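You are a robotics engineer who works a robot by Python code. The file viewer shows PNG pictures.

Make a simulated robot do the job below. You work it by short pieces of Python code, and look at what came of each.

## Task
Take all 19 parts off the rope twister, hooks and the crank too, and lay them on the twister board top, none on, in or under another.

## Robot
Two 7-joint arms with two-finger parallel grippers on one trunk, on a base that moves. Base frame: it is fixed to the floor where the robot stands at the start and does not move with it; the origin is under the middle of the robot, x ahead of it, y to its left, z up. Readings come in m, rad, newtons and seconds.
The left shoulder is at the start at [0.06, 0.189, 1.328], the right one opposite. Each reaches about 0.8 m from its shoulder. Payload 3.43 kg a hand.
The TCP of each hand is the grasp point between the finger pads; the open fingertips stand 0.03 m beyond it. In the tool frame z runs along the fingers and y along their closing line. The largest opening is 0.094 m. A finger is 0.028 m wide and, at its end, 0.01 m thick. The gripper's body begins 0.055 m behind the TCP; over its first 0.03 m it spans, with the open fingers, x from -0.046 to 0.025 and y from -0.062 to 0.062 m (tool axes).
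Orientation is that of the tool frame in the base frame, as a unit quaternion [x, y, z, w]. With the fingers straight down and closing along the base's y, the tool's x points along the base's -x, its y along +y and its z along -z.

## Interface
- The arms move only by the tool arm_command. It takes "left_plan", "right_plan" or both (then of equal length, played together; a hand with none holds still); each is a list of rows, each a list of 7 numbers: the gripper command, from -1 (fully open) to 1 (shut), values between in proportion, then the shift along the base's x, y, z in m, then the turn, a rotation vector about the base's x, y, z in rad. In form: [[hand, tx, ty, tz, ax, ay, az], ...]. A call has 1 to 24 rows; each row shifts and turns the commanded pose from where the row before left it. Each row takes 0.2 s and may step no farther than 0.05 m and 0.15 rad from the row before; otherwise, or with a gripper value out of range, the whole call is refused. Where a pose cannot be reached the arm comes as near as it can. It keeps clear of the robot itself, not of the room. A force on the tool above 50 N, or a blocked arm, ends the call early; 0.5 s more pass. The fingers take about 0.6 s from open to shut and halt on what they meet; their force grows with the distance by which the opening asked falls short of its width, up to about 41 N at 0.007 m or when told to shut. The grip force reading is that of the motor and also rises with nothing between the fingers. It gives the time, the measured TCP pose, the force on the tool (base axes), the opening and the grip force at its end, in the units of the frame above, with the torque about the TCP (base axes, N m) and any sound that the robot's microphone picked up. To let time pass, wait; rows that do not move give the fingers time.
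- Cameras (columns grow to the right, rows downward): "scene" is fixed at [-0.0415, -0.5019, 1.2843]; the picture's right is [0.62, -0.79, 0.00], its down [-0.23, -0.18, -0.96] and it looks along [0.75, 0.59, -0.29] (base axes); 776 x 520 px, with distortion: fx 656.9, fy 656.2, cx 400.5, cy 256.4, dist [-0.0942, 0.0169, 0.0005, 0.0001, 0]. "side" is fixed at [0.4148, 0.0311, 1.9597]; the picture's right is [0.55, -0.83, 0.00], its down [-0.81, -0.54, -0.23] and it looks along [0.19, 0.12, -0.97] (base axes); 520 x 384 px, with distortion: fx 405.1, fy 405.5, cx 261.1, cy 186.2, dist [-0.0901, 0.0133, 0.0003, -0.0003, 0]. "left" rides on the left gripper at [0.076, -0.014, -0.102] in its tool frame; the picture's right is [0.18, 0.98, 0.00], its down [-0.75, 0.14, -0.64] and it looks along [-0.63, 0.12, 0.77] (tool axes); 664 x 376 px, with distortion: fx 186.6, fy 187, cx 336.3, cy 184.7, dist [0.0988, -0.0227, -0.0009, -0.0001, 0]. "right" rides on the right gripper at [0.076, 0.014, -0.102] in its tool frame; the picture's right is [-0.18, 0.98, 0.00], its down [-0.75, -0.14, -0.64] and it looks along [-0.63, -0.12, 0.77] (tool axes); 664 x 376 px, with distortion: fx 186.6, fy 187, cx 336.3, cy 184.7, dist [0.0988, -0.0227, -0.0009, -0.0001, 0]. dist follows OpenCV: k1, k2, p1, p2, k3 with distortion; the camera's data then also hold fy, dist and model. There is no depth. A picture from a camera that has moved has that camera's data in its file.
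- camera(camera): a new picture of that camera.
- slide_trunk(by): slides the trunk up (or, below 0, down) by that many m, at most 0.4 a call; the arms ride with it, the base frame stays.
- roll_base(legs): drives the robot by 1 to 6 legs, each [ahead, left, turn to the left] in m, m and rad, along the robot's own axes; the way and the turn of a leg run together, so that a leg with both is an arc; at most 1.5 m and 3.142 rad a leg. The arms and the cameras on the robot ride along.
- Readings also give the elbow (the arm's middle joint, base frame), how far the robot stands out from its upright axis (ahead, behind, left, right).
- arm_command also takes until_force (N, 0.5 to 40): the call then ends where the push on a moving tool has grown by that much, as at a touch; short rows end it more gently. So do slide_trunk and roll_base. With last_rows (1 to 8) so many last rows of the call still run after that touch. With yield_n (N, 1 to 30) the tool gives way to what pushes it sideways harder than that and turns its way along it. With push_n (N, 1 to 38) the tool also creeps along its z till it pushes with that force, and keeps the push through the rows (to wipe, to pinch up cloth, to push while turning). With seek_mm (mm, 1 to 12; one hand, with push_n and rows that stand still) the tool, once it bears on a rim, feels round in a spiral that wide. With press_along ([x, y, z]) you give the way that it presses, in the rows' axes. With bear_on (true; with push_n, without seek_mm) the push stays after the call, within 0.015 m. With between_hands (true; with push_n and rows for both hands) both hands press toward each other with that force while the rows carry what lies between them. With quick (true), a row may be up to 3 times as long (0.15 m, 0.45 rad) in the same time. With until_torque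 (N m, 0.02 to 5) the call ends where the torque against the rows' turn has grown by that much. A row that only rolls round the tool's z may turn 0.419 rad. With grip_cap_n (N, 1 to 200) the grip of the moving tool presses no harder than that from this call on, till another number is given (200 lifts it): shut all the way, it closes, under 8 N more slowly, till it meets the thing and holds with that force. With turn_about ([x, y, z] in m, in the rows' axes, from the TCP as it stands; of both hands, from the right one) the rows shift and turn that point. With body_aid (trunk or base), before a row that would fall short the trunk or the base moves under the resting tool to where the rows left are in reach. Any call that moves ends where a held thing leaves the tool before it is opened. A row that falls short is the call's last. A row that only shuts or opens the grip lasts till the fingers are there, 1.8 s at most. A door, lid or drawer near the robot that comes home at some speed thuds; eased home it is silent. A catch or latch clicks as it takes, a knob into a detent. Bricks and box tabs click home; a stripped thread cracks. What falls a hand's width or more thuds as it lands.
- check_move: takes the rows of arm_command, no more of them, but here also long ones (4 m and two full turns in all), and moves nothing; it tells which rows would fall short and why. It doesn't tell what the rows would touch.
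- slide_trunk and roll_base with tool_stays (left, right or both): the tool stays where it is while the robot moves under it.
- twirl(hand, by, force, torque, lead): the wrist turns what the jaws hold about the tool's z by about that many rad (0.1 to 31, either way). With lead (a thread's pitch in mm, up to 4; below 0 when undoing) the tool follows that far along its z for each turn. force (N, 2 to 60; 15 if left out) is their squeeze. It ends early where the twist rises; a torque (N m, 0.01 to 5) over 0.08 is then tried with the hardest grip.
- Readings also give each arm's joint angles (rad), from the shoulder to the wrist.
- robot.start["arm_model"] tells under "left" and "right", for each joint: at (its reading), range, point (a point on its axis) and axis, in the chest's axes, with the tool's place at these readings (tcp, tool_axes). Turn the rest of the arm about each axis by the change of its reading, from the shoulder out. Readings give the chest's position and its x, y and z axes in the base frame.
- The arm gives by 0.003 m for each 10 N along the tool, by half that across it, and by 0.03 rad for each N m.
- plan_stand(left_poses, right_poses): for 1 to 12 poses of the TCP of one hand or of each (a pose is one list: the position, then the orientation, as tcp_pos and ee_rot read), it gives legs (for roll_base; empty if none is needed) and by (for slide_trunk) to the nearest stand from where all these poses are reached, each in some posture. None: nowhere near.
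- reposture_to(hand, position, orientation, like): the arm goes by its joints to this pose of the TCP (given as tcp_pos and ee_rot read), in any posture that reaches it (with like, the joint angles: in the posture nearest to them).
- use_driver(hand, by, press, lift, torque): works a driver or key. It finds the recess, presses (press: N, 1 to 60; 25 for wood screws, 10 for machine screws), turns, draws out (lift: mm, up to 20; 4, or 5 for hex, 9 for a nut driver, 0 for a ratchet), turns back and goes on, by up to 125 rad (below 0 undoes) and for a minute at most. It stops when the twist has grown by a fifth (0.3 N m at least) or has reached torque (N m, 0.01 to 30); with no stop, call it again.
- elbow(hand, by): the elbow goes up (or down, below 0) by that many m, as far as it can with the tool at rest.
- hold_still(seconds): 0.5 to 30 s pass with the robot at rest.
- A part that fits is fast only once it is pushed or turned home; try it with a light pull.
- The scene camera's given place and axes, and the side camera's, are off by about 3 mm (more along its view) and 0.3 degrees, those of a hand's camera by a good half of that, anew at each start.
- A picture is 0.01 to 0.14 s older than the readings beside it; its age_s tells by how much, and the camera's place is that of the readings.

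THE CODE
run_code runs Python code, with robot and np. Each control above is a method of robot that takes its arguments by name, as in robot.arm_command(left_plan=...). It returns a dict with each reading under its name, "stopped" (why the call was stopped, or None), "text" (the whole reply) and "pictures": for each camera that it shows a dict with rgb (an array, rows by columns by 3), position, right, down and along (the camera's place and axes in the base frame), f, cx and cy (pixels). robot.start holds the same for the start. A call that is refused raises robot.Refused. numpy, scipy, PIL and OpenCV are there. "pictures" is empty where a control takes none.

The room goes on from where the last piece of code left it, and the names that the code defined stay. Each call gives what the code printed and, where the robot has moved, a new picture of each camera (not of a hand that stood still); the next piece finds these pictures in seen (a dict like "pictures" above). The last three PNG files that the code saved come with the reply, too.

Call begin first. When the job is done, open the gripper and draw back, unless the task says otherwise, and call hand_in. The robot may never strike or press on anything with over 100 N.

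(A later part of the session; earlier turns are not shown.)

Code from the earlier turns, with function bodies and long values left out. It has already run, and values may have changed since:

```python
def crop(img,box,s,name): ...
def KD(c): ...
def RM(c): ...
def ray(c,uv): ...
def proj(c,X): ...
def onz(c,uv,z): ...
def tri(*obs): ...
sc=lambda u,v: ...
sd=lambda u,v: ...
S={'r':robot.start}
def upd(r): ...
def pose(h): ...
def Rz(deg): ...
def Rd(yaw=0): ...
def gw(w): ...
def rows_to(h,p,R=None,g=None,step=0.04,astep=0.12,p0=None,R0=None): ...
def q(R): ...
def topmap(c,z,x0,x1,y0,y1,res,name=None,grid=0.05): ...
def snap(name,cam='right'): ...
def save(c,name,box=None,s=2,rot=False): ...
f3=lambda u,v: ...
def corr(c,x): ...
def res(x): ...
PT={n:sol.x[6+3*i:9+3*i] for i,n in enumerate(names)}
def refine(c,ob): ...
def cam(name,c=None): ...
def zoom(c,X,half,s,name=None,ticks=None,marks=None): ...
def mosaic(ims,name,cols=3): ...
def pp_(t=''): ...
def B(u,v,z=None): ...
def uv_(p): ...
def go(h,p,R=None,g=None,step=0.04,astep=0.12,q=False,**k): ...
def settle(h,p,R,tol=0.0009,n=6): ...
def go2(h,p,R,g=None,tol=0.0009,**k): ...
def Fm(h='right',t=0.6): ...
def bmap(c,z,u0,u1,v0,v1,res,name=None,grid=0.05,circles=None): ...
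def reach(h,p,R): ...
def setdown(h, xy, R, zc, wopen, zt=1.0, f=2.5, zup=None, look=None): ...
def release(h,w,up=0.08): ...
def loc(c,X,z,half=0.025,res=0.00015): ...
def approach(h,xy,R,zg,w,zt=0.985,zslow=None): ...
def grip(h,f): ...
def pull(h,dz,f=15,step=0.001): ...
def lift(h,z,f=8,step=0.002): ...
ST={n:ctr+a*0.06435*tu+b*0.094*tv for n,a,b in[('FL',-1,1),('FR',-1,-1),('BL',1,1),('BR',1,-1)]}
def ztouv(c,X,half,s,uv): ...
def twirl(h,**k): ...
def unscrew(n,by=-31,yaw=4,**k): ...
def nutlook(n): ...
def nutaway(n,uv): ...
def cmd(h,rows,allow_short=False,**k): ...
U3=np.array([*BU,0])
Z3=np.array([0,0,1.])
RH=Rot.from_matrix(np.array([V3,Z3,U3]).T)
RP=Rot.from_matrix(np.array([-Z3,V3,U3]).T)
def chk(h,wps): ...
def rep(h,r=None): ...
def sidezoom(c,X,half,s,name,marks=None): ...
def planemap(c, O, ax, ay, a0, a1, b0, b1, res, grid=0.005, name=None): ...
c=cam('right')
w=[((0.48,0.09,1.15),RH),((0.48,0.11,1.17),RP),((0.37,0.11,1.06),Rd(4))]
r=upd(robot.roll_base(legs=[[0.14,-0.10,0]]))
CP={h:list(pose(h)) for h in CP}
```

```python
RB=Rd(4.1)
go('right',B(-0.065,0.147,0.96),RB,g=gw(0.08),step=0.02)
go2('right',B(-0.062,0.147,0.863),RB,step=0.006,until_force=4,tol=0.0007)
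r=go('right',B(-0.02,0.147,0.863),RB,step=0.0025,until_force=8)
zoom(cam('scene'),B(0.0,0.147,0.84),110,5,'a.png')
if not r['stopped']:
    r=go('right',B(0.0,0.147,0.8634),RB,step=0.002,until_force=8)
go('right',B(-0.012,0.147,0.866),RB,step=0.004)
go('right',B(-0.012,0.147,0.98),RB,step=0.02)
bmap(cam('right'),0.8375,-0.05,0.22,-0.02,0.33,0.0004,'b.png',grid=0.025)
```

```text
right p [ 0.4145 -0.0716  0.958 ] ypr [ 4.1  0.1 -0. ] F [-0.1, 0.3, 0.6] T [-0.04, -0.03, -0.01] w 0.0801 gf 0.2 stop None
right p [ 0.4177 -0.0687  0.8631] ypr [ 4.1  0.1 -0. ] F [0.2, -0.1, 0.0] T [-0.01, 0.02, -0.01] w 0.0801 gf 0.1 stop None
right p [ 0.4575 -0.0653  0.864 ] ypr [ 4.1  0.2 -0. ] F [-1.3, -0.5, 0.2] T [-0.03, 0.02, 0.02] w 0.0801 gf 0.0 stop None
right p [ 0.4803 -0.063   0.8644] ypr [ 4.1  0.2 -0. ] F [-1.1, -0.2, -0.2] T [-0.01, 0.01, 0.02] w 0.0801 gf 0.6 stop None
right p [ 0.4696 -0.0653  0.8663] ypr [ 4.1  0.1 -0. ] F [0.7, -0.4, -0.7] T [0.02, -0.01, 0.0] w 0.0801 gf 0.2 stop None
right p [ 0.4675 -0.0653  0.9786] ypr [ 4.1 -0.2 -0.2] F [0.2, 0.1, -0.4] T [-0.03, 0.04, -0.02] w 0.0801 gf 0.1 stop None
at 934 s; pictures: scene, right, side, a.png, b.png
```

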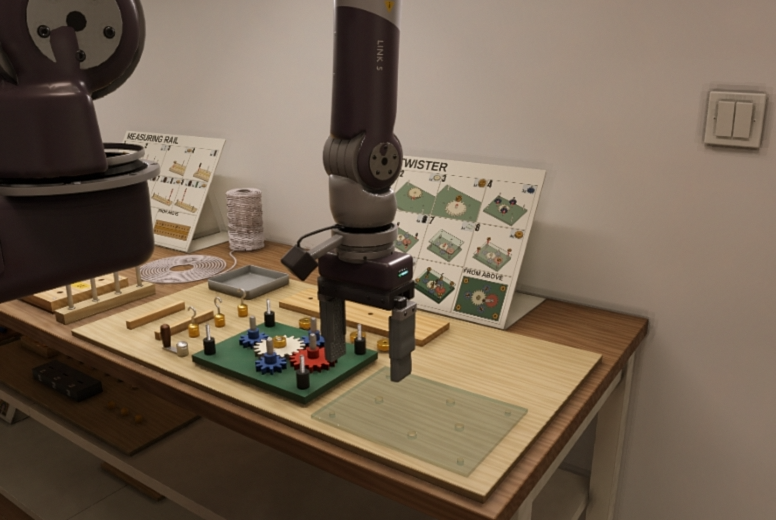

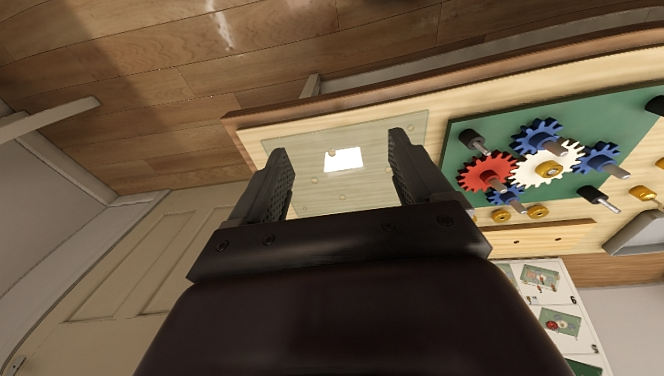

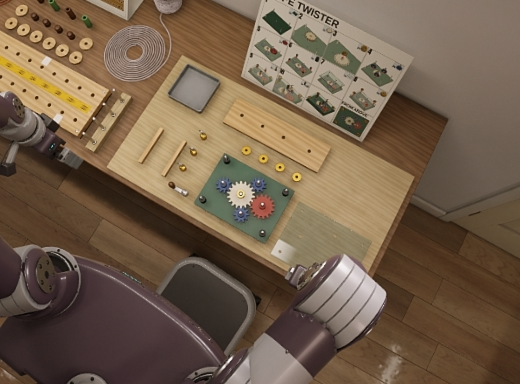

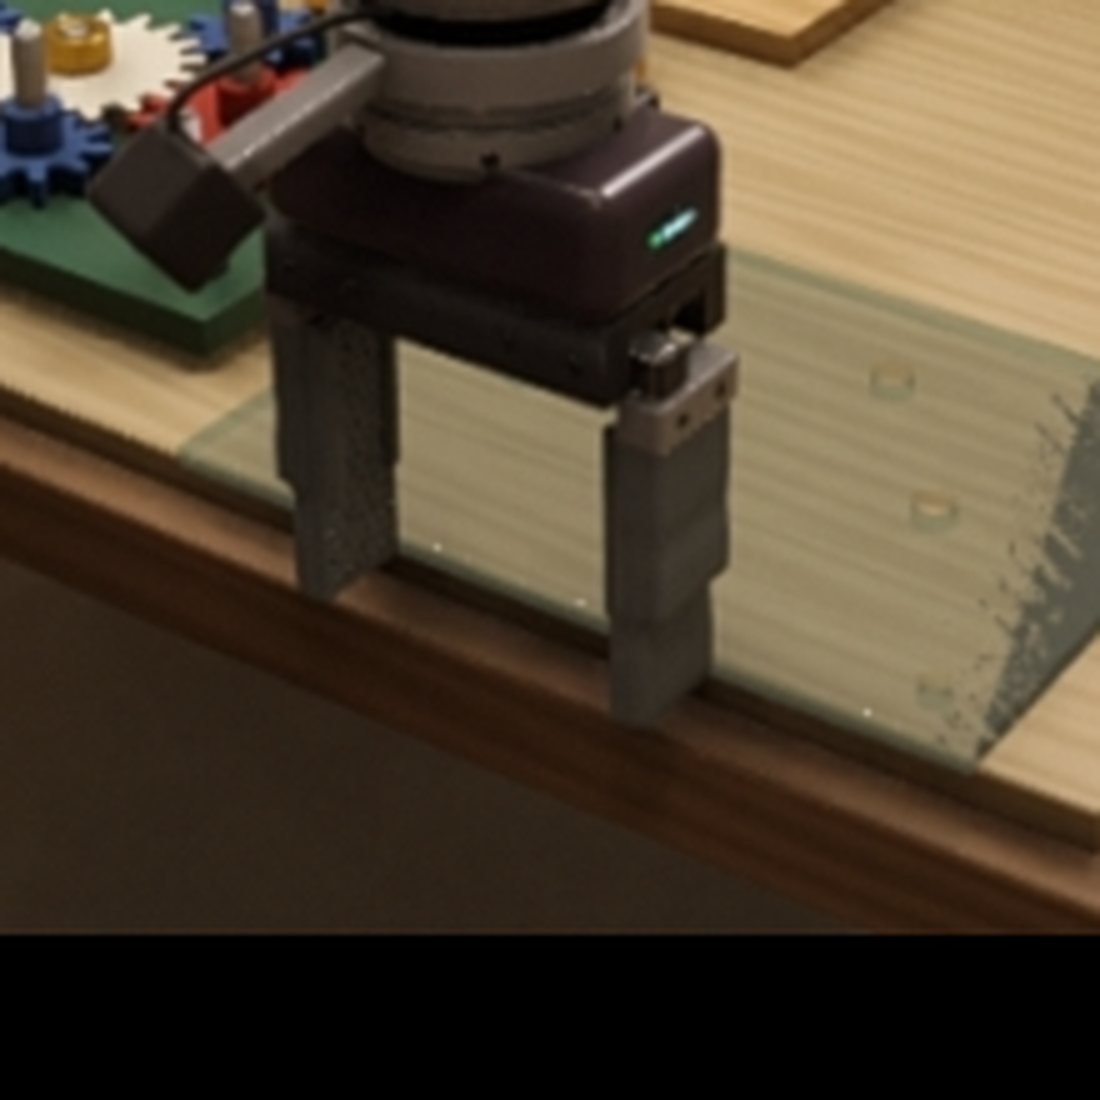

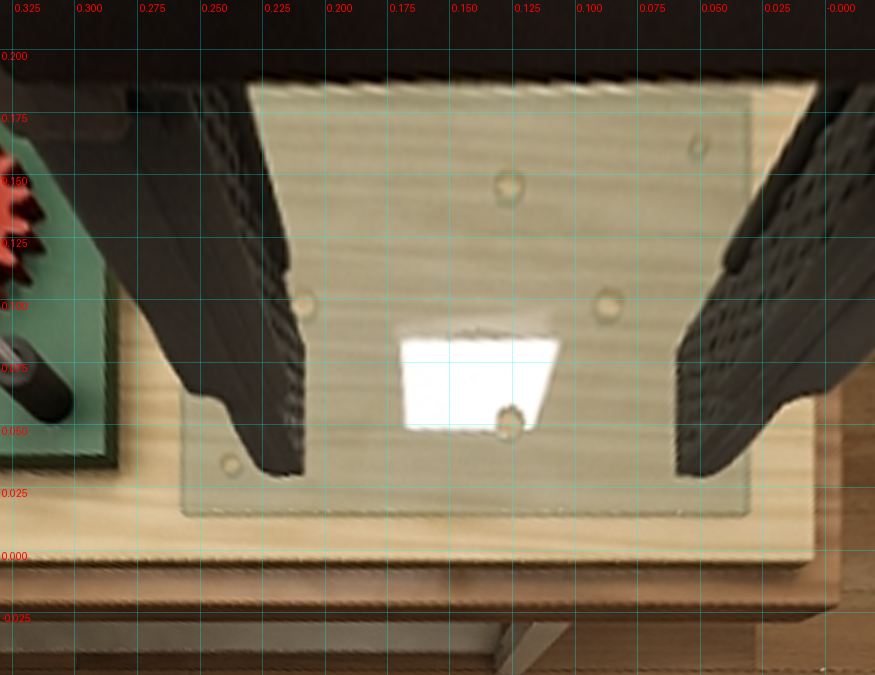

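```python
go('right',B(0.06,0.25,1.0),RB,step=0.025)
r=upd(robot.roll_base(legs=[[0.095,0.075,0]])); CP={h:list(pose(h)) for h in CP}; print(r['stopped'],r['robot x, y, heading'],r['chest position'],r['right_joint angles']); rep('right')
go2('right',B(0.15,0.39,0.97),RB,g=-1,step=0.025); print(S['r']['right_joint angles'])
cA=cam('right')
bmap(cA,0.892,0.02,0.22,0.27,0.53,0.00025,'a.png',grid=0.01,circles=[(*uv_(PT[n]),0.004) for n in('hL','hF','hB','hub','C')]+[(*uv_(ST[n]),0.0025) for n in ST])
zoom(cam('scene'),B(0.117,0.40,0.86),100,6,'b.png')
print({n:uv_(PT[n]) for n in('hL','hF','hB','hub','C')},{n:uv_(ST[n]) for n in ST})
```

```text
right p [0.5312 0.0444 1.0005] ypr [ 4.1 -0.2 -0.2] F [0.2, 0.4, 0.4] T [0.0, 0.0, 0.0] w 0.0801 gf 0.0 stop None
None [0.2248, 0.2465, 0.001] [0.2266, 0.2481, 1.3067] [-0.18, 0.733, 0.372, 1.852, -0.024, 0.182, 0.131]
right p [0.6284 0.122  1.0004] ypr [ 4.2 -0.2 -0.2] F [-0.9, -0.2, -1.0] T [-0.01, -0.04, 0.0] w 0.0801 gf 0.2 stop None
right p [0.6115 0.1885 0.9709] ypr [ 4.2  0.1 -0.1] F [0.5, 1.0, 0.2] T [0.03, 0.01, 0.02] w 0.0939 gf 0.1 stop None
[-0.375, 0.819, 0.393, 1.78, -0.009, 0.15, 0.314]
{'hL': array([0.1183, 0.4651]), 'hF': array([0.0697, 0.3827]), 'hB': array([0.1656, 0.3824]), 'hub': array([0.1173, 0.3432]), 'C': array([0.1176, 0.4095])} {'FL': array([0.0525, 0.4944]), 'FR': array([0.0525, 0.3057]), 'BL': array([0.1829, 0.4952]), 'BR': array([0.182 , 0.3052])}
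at 939 s; pictures: scene, right, left, side, a.png, b.png
```

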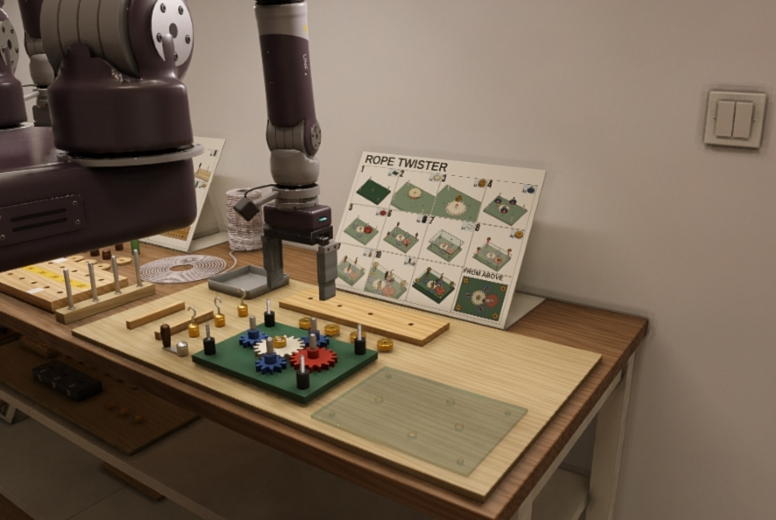

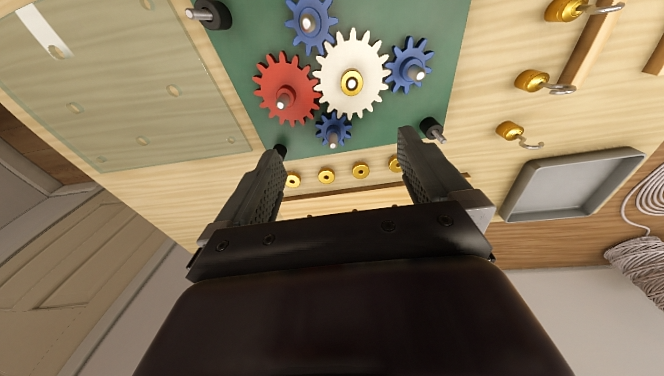

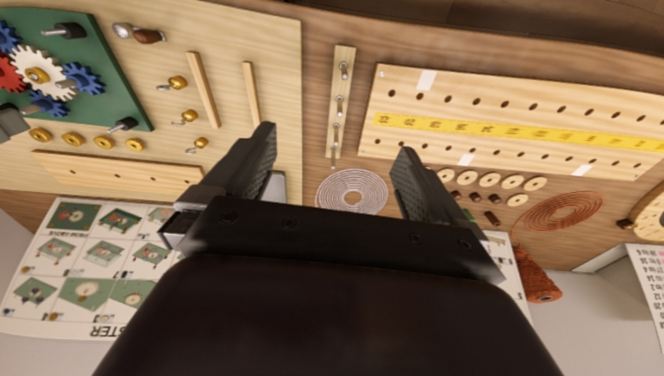

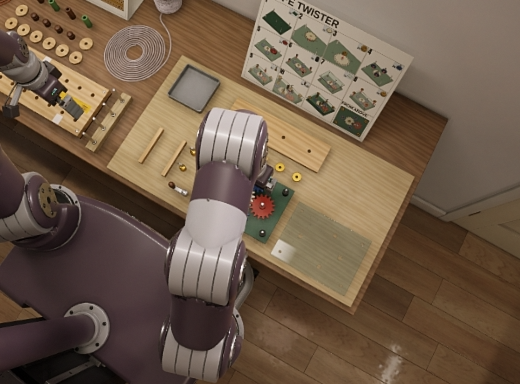

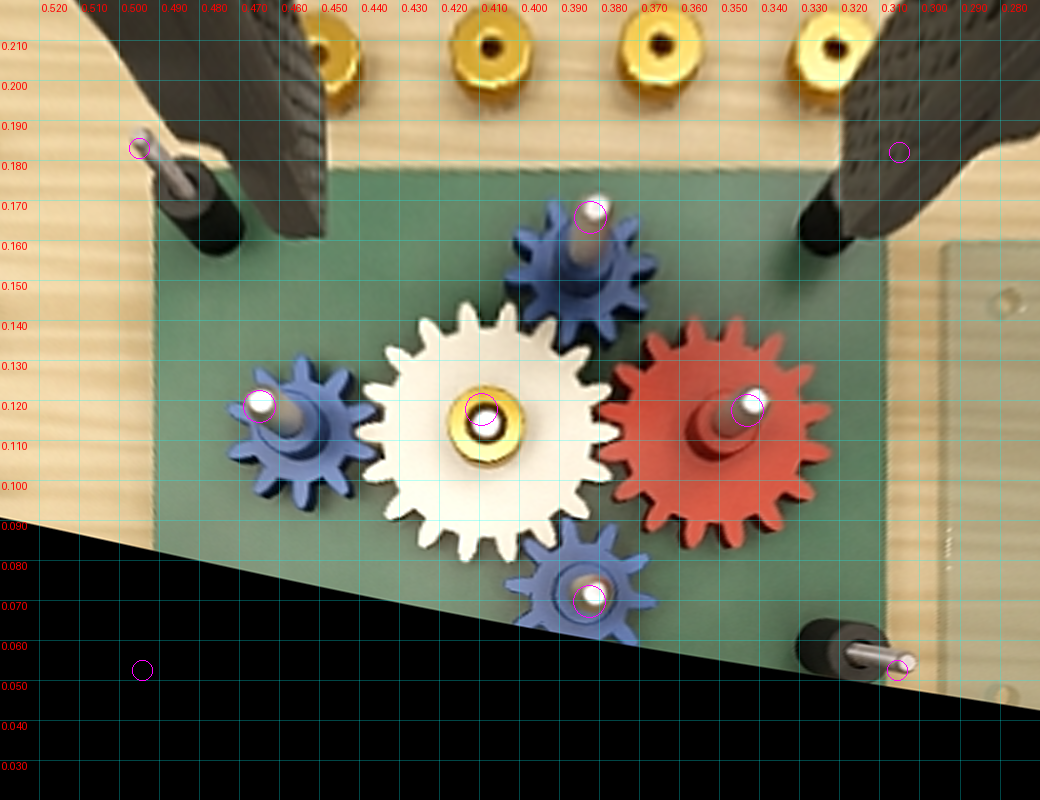

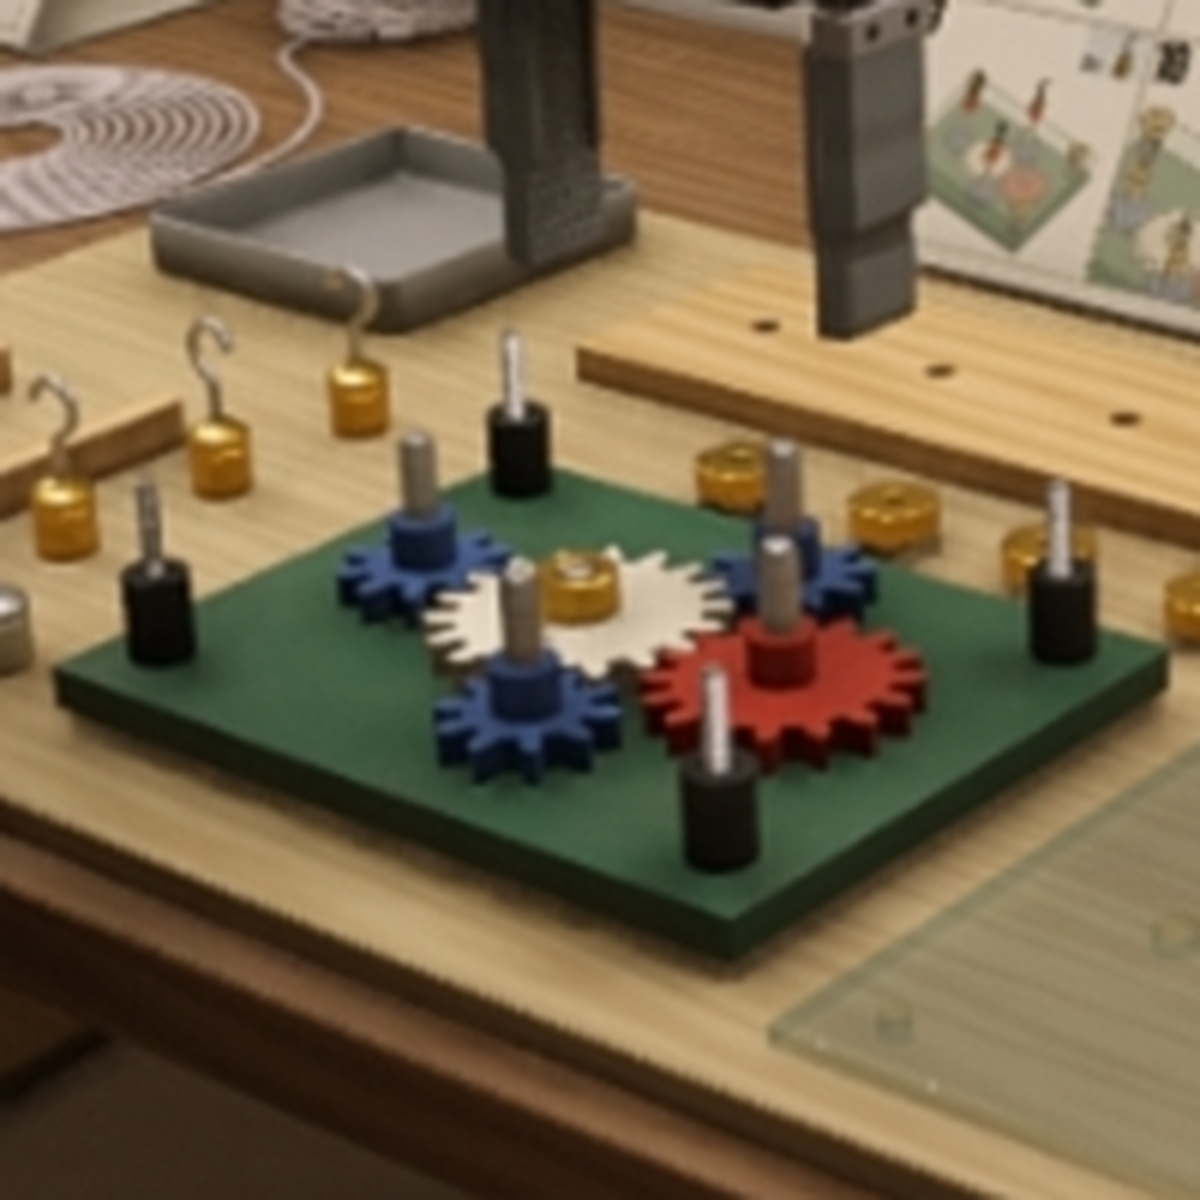

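```python
def spacer(n,uv,yaw=94):
    approach('right',ST[n],Rd(4),0.883,0.033,zt=0.965,zslow=0.935)
    zoom(cam('right'),[*ST[n],0.87],60,6,'a.png')
    grip('right',14); assert 0.014<S['r']['right_grip_width']<0.02
    r=pull('right',0.008,f=9); assert not r['stopped']
    lift('right',0.942,f=6)
    zoom(cam('scene'),[*ST[n],0.89],50,7,'b.png')
    r=setdown('right',B(*uv),Rd(yaw),0.8665,0.03,zt=0.975); assert r['stopped']
    release('right',0.029,up=0.10)
    zoom(cam('right'),B(*uv,0.84),90,5,'c.png')
spacer('FL',(0.10,0.549))
```

```text
right p [0.5063 0.2864 0.8826] ypr [ 3.7 -0.  -0.1] F [-0.1, -0.1, -1.0] T [0.0, -0.01, -0.02] w 0.0326 gf 0.1 stop None
right p [0.5065 0.2867 0.8831] ypr [ 4.  -0.  -0.2] F [0.1, -2.0, 3.0] T [-0.01, 0.04, 0.0] w 0.0171 gf 11.8 stop None
right p [0.5055 0.2852 0.8915] ypr [ 4.   0.1 -0.2] F [-2.1, 0.4, -1.0] T [0.02, 0.03, 0.01] w 0.0171 gf 12.1 stop None
right p [0.506  0.2867 0.943 ] ypr [ 4.  -0.  -0.2] F [0.2, 0.6, -0.4] T [0.0, -0.02, 0.0] w 0.0171 gf 11.9 stop None
right p [0.5517 0.3434 0.8671] ypr [93.9  0.3  0.4] F [0.2, 0.4, 0.4] T [-0.01, -0.01, -0.03] w 0.0171 gf 11.9 stop stopped in row 11 (right hand): the force on the tool changed by as much as was asked; the commanded pose now lies on the row's line, as far along as the tool got
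right p [0.5497 0.3449 0.9685] ypr [94.   0.3  0.2] F [-0.2, 0.0, -0.6] T [-0.01, -0.03, 0.0] w 0.0291 gf 0.1 stop None
at 968 s; pictures: scene, right, side, a.png, b.png, c.png
```

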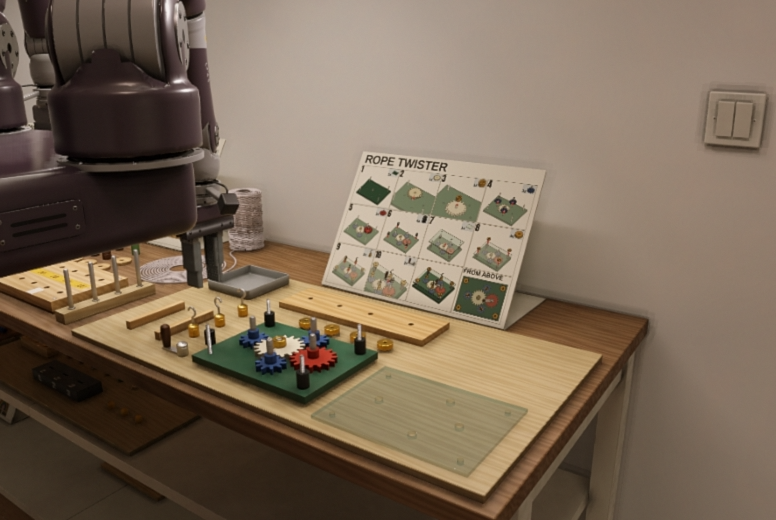

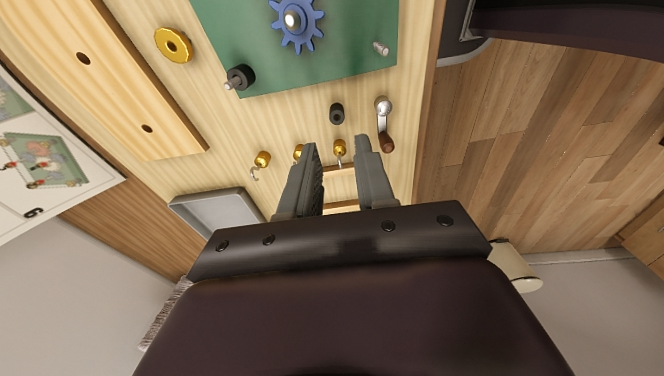

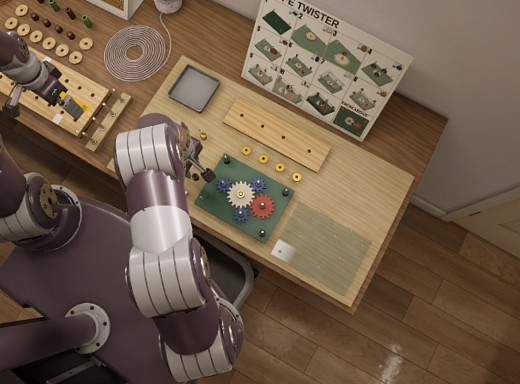

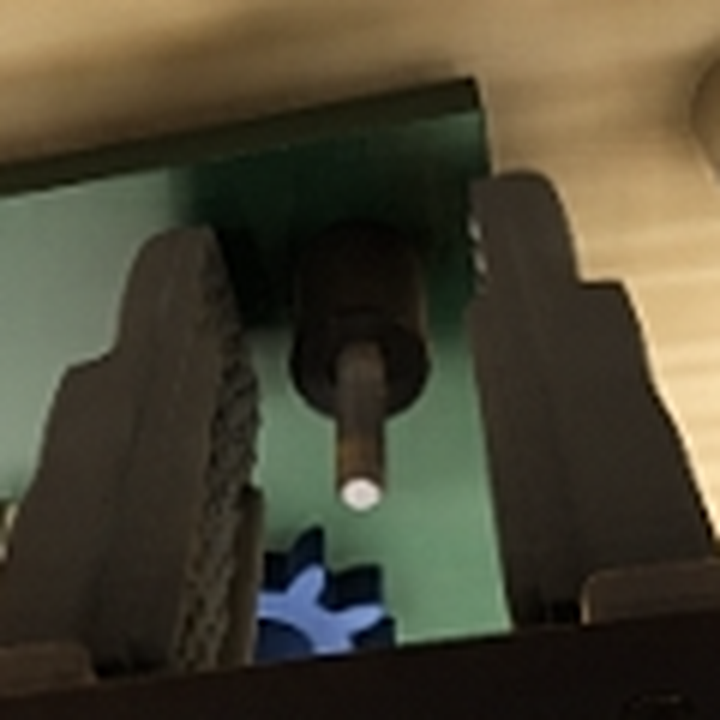

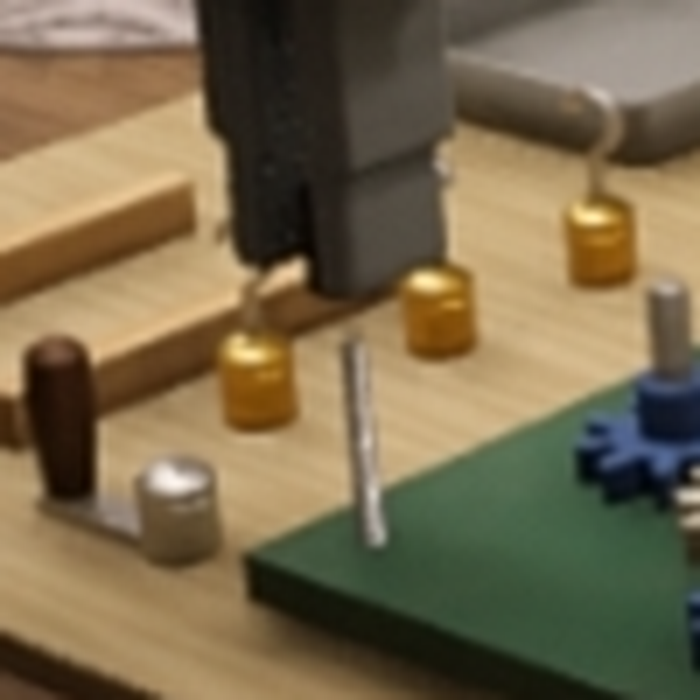

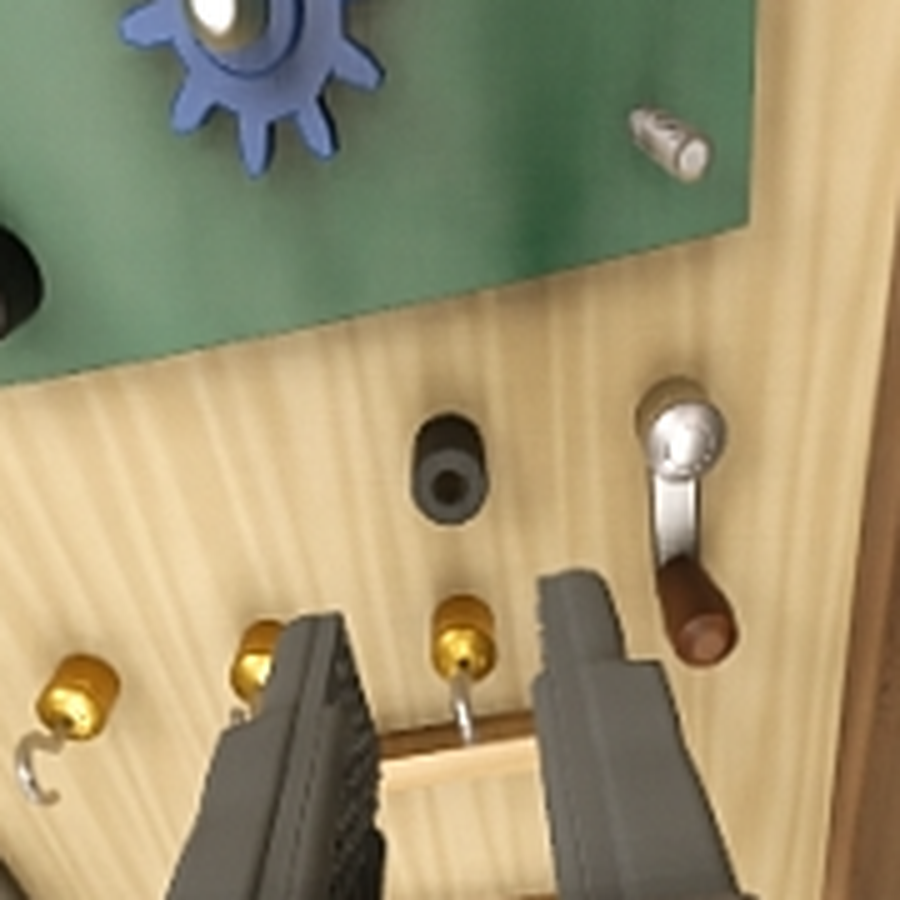

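```python
spacer('BL',(0.15,0.549))
spacer('FR',(0.20,0.549))
```

```text
right p [0.6368 0.2957 0.8831] ypr [ 4.1 -0.  -0.1] F [-0.8, -0.2, -0.2] T [0.02, 0.01, -0.04] w 0.0335 gf 0.1 stop None
right p [0.6356 0.2963 0.8821] ypr [ 4.1  0.1 -0. ] F [-0.2, 0.1, 0.4] T [0.0, 0.0, -0.03] w 0.017 gf 11.4 stop None
right p [0.637  0.2973 0.8911] ypr [ 4.1  0.1 -0. ] F [-1.7, 1.2, 0.1] T [-0.02, 0.01, -0.03] w 0.017 gf 10.6 stop None
right p [0.6379 0.2955 0.9429] ypr [ 4.1  0.1 -0. ] F [0.1, -0.5, -0.4] T [-0.02, 0.01, 0.01] w 0.017 gf 11.6 stop None
right p [0.6016 0.3481 0.8672] ypr [94.  -0.  -0.2] F [-0.8, 0.4, 0.1] T [0.01, 0.01, -0.02] w 0.017 gf 11.4 stop stopped in row 10 (right hand): the force on the tool changed by as much as was asked; the commanded pose now lies on the row's line, as far along as the tool got
right p [0.6016 0.3488 0.9678] ypr [94.  -0.  -0.2] F [0.7, 0.5, 0.4] T [-0.05, 0.01, -0.01] w 0.0294 gf 0.0 stop None
right p [0.5198 0.0978 0.8835] ypr [ 3.8  0.1 -0. ] F [0.3, -0.6, -0.1] T [0.01, 0.02, -0.02] w 0.0333 gf 0.1 stop None
right p [0.5202 0.0976 0.8839] ypr [ 3.8  0.2 -0. ] F [0.1, -0.3, 0.0] T [-0.03, 0.03, -0.01] w 0.0172 gf 11.4 stop None
right p [0.5204 0.0968 0.8913] ypr [ 3.8  0.2 -0. ] F [-1.1, -0.1, -0.2] T [-0.05, -0.01, 0.02] w 0.0172 gf 11.3 stop None
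right p [0.5222 0.0964 0.9072] ypr [3.8 0.1 0.1] F [-0.9, 0.2, 2.8] T [0.02, -0.09, 0.02] w 0.0056 gf 28.5 stop stopped in row 10 (right hand): the force on the tool changed by as much as was asked; the commanded pose now lies on the row's line, as far along as the tool got
Traceback (most recent call last):
  File "code64", line 3, in <module>
    spacer('FR',(0.20,0.549))
    ~~~~~~^^^^^^^^^^^^^^^^^^^
  File "code63", line 7, in spacer
    lift('right',0.942,f=6)
    ~~~~^^^^^^^^^^^^^^^^^^^
  File "code23", line 3, in lift
    r=go(h,(*CP[h][0][:2],z),step=step,until_force=f); assert not r['stopped']
                                                              ^^^^^^^^^^^^^^^^
AssertionError
at 1012 s; pictures: scene, right, side, b.png, c.png, a.png
```

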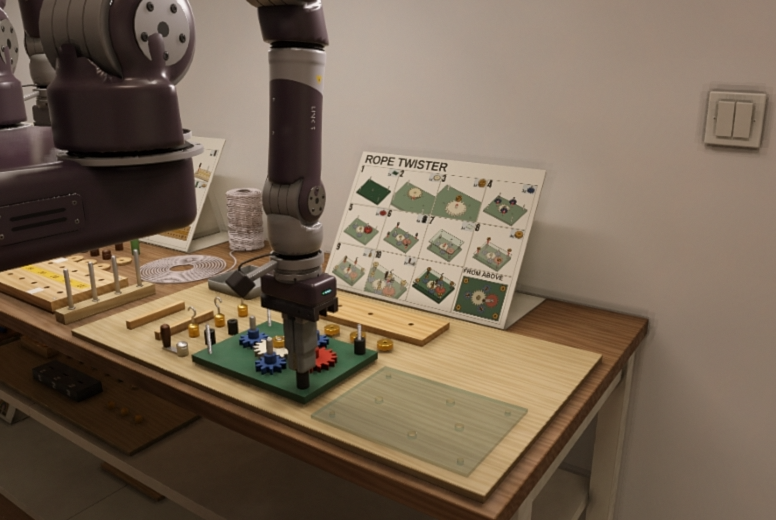

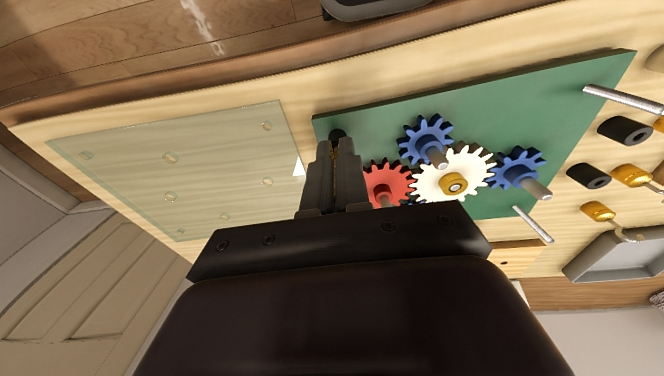

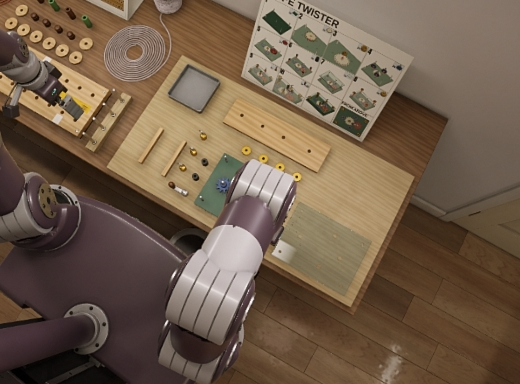

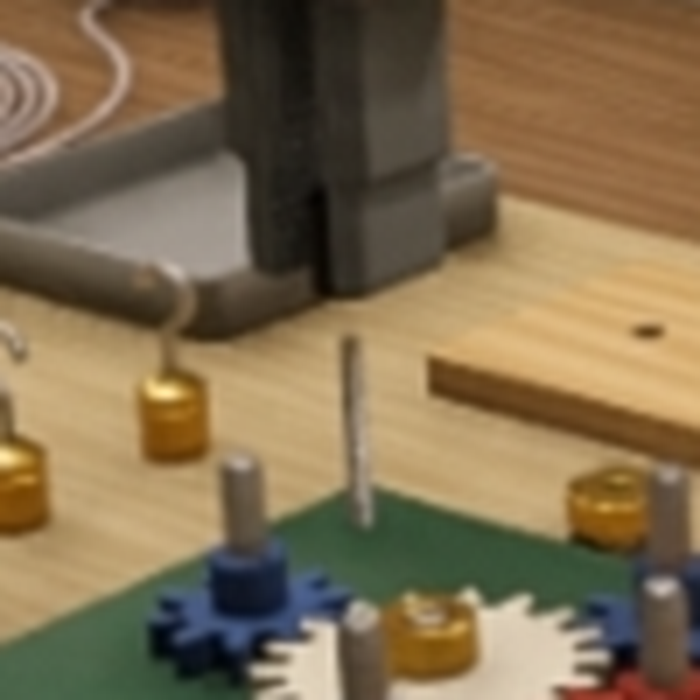

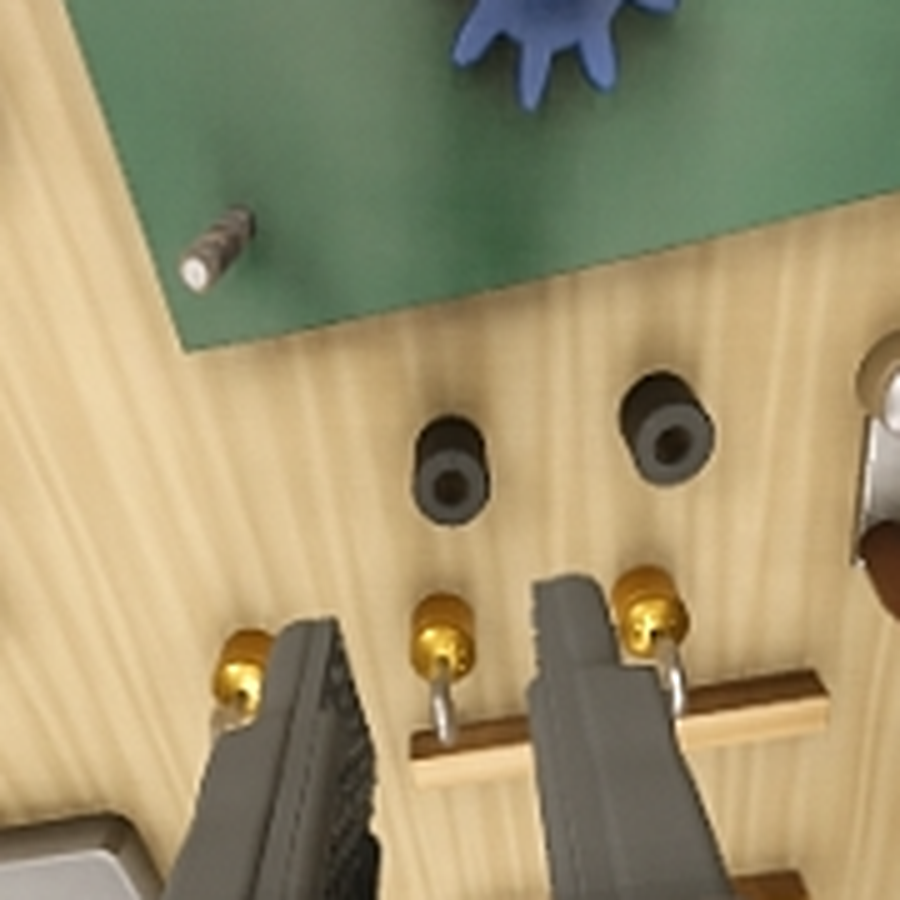

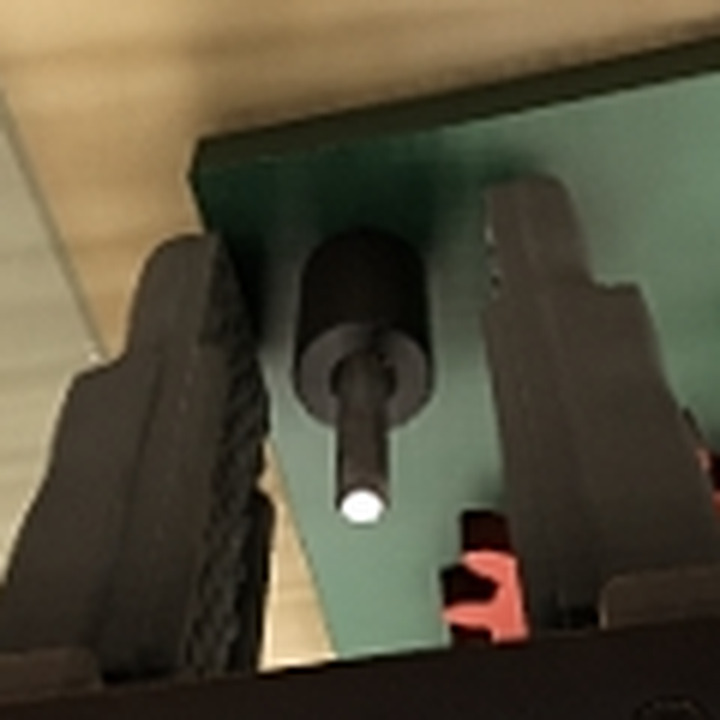

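```python
print(S['r']['text'])
cmd('right',[[gw(0.033),0,0,0,0,0,0]]*4); rep('right')
zoom(cam('right'),[*ST['FR'],0.87],60,6,'a.png')
zoom(cam('scene'),[*ST['FR'],0.87],50,7,'b.png')
```

```text
time: 1012.3
left_tcp_pos: [0.4931, 0.6536, 1.1072]
left_ee_rot: [0.0, 1.0, -0.001, 0.0]
left_ft_force: [-0.4, -0.2, -0.6]
left_wrist_torque: [-0.02, 0.02, 0.0]
left_grip_width: 0.0939
left_grasp_force: 0.0
left_joint angles: [0.805, 0.469, 0.119, 2.257, 0.003, 0.295, -0.808]
left_elbow: [0.4144, 0.5713, 1.5618]
right_tcp_pos: [0.5222, 0.0964, 0.9072]
right_ee_rot: [-0.033, 0.999, 0.001, -0.001]
right_ft_force: [-0.9, 0.2, 2.8]
right_wrist_torque: [0.02, -0.09, 0.02]
right_grip_width: 0.0056
right_grasp_force: 28.5
right_joint angles: [-0.159, 0.534, 1.192, 1.515, -0.003, -0.099, 0.099]
right_elbow: [0.5137, 0.0926, 1.3831]
right joints allow a turn about the tool's z of: [5.76, -5.934]
trunk travel left (down, up): [-0.88, 0.11]
robot x, y, heading: [0.2246, 0.2464, 0.001]
stands out: [0.369, 0.255, 0.468, 0.267]
chest position: [0.225, 0.2484, 1.307]
chest axes: [[1.0, 0.002, -0.0009], [-0.0021, 1.0, -0.0009], [0.0009, 0.0009, 1.0]]
stopped in row 10 (right hand): the force on the tool changed by as much as was asked; the commanded pose now lies on the row's line, as far along as the tool got
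right p [0.5203 0.0982 0.9074] ypr [ 3.8  0.2 -0. ] F [-0.4, 0.5, 0.1] T [-0.01, -0.02, 0.0] w 0.0336 gf 0.1 stop None
at 1014 s; pictures: scene, right, side, a.png, b.png
```

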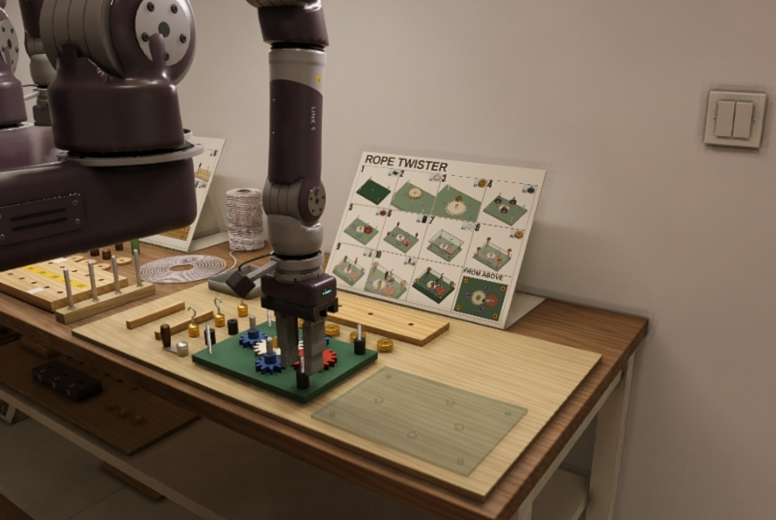

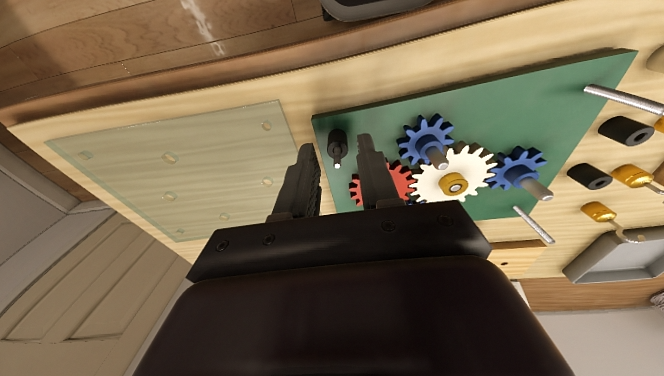

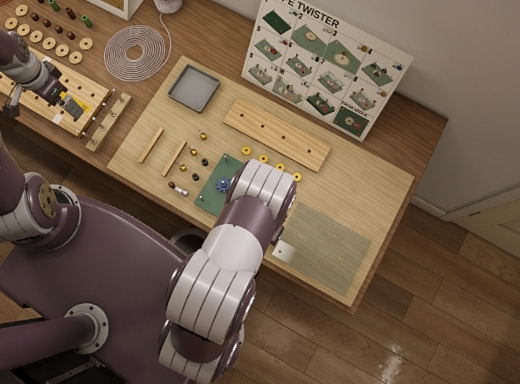

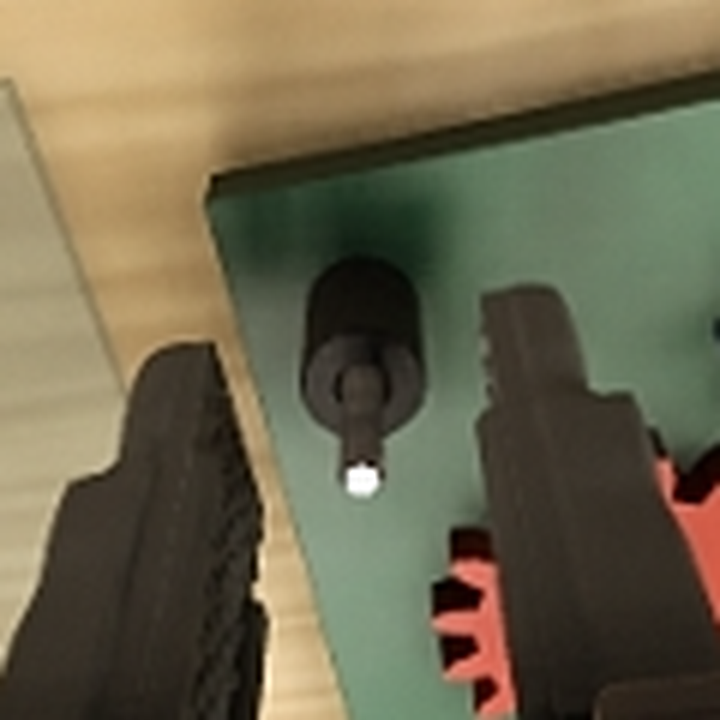

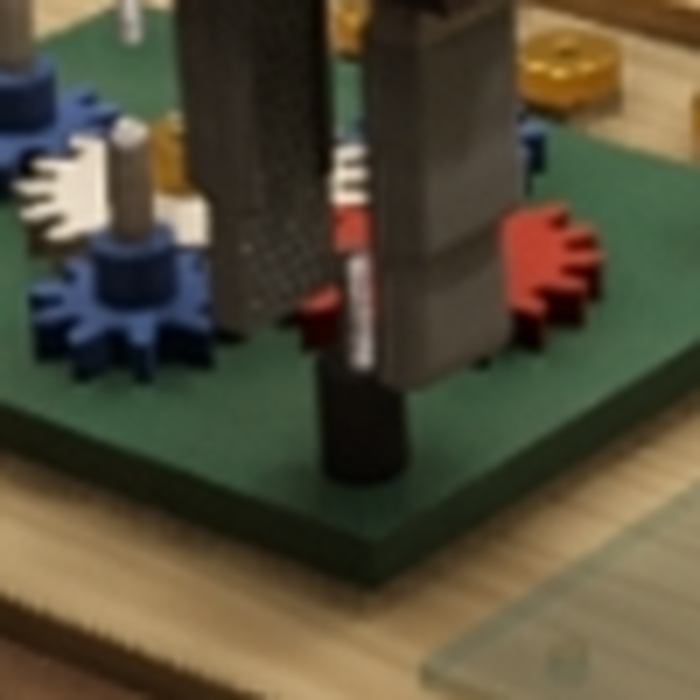

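```python
go2('right',(*ST['FR'],0.8825),Rd(4),step=0.004,until_force=4)
grip('right',30); print(Fm())
ims=[zoom(cam('right'),pose('right')[0]-[0,0,0.015],45,5)]; ims2=[zoom(cam('scene'),[*ST['FR'],0.87],45,5)]
for i in range(2):
    r=pull('right',0.006,f=9); print(Fm())
    ims.append(zoom(cam('right'),pose('right')[0]-[0,0,0.015],45,5)); ims2.append(zoom(cam('scene'),[*ST['FR'],0.87],45,5))
    if r['stopped']: break
mosaic(ims+ims2,'a.png',cols=len(ims))
```

```text
right p [0.5199 0.0981 0.8829] ypr [ 3.8 -0.1  0.1] F [-0.5, 0.2, 0.0] T [-0.02, -0.01, -0.01] w 0.0336 gf 0.0 stop None
right p [0.5199 0.0979 0.8829] ypr [ 4.2  0.3 -0.1] F [-0.6, 0.9, 0.7] T [0.04, 0.0, -0.02] w 0.0166 gf 27.2 stop None
[-0.5  0.2  0.2]
right p [0.5199 0.0979 0.8895] ypr [ 4.1  0.3 -0.1] F [-0.6, 0.3, 0.1] T [0.01, 0.02, -0.02] w 0.0166 gf 26.8 stop None
[-1.3  0.3 -0.4]
right p [0.5204 0.0971 0.8955] ypr [ 4.1  0.3 -0.1] F [-2.0, -1.7, -1.4] T [-0.04, -0.01, 0.01] w 0.0166 gf 27.2 stop None
[-2.  -1.8 -0.7]
at 1024 s; pictures: scene, right, side, a.png
```

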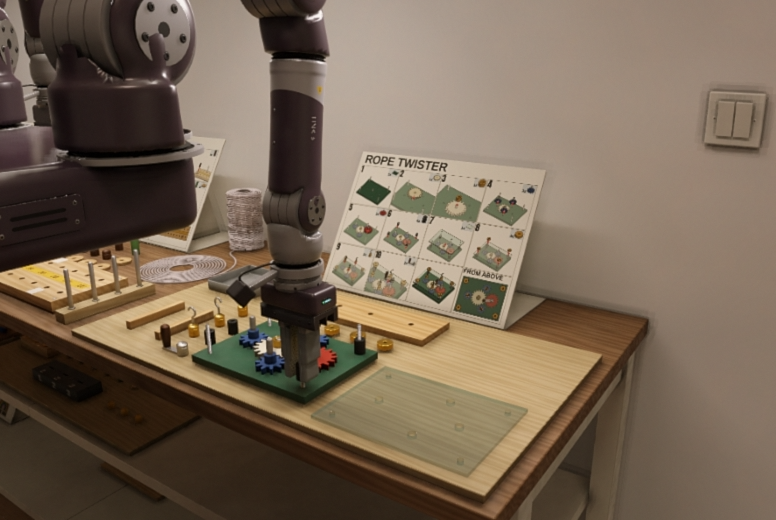

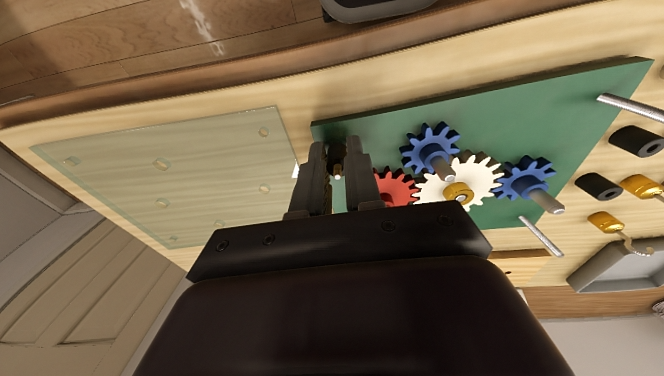

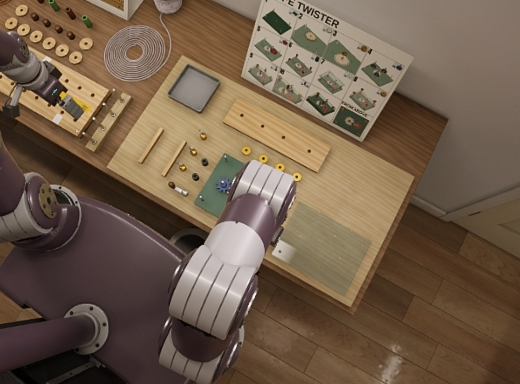

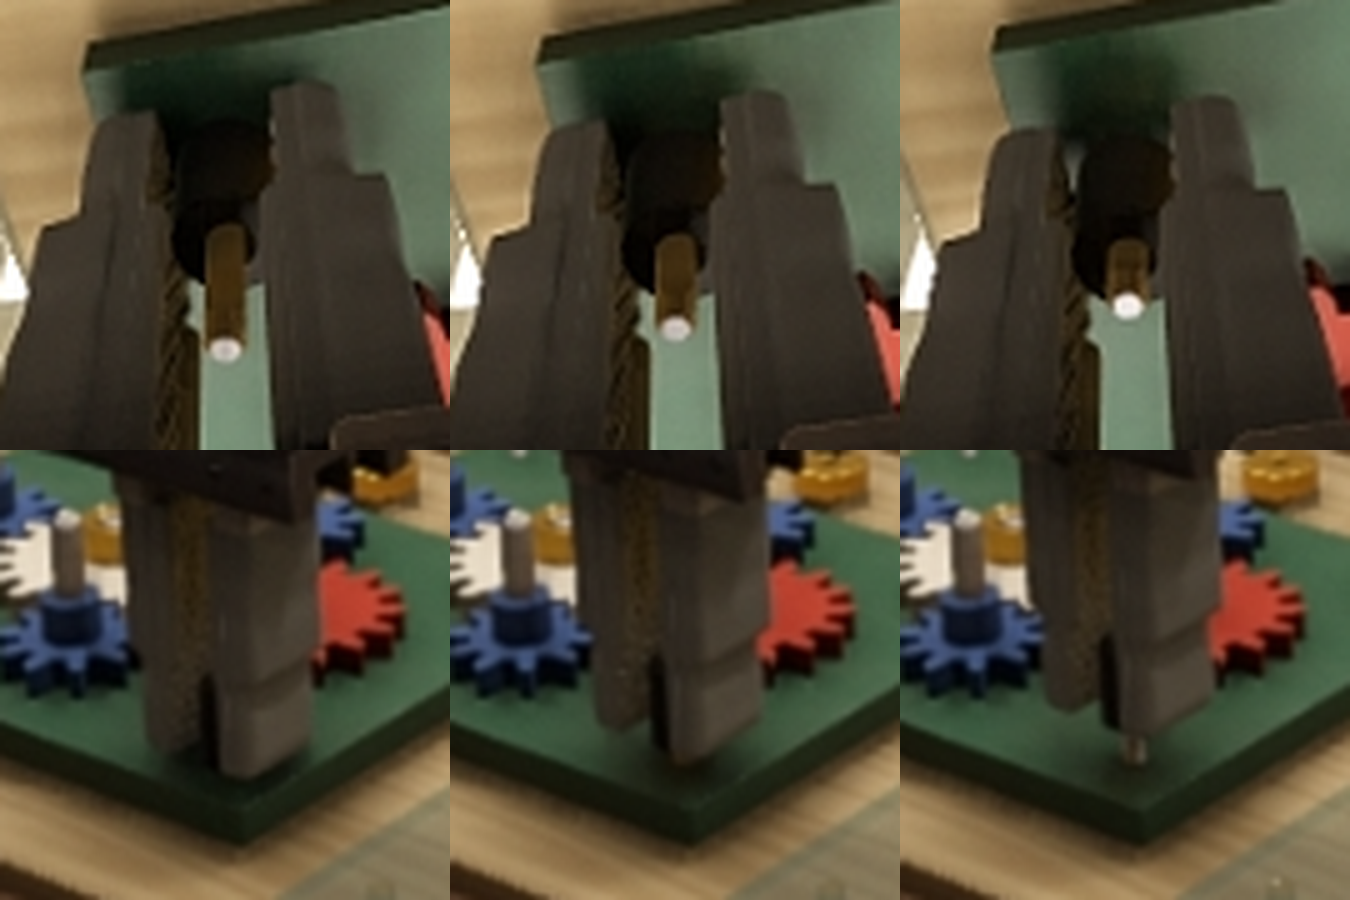

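```python
def liftsoft(h,z,f=7,dz=0.008,wmin=0.012):
    while CP[h][0][2]<z-0.0005:
        F=np.array(S['r'][h+'_ft_force']); s=np.clip(F[:2]*0.0002*(np.abs(F[:2])>1.0),-0.0006,0.0006)
        d=min(dz,z-CP[h][0][2]); n=int(np.ceil(d/0.0015))
        r=cmd(h,[[1,s[0]/n,s[1]/n,d/n,0,0,0]]*n,until_force=f,blend=0.0)
        print('   z %.4f F'%pose(h)[0][2],r[h+'_ft_force'],'w',r[h+'_grip_width'])
        assert not r['stopped'],r['stopped']
        assert r[h+'_grip_width']>wmin
liftsoft('right',0.942)
zoom(cam('scene'),[*ST['FR'],0.89],50,7,'b.png')
uv=(0.20,0.549)
r=setdown('right',B(*uv),Rd(94),0.8665,0.03,zt=0.975); assert r['stopped']
release('right',0.029,up=0.10)
zoom(cam('right'),B(*uv,0.84),90,5,'c.png')
```

```text
z 0.9023 F [-0.7, 0.2, 0.3] w 0.0166
   z 0.9099 F [-0.6, 1.4, -0.1] w 0.0166
   z 0.9195 F [-0.3, -0.2, -0.3] w 0.0166
   z 0.9259 F [-1.2, -0.7, -0.2] w 0.0166
   z 0.9342 F [-0.1, -0.5, -0.3] w 0.0166
   z 0.9408 F [0.4, -0.7, -0.7] w 0.0166
right p [0.6517 0.3527 0.8673] ypr [93.7 -0.1  0.2] F [0.3, -0.6, 0.7] T [-0.02, 0.01, 0.01] w 0.0166 gf 27.3 stop stopped in row 10 (right hand): the force on the tool changed by as much as was asked; the commanded pose now lies on the row's line, as far along as the tool got
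right p [0.6501 0.3517 0.9674] ypr [93.7 -0.1  0.1] F [1.1, -0.2, 0.4] T [-0.01, 0.03, -0.01] w 0.029 gf 0.0 stop None
at 1047 s; pictures: scene, right, side, b.png, c.png
```

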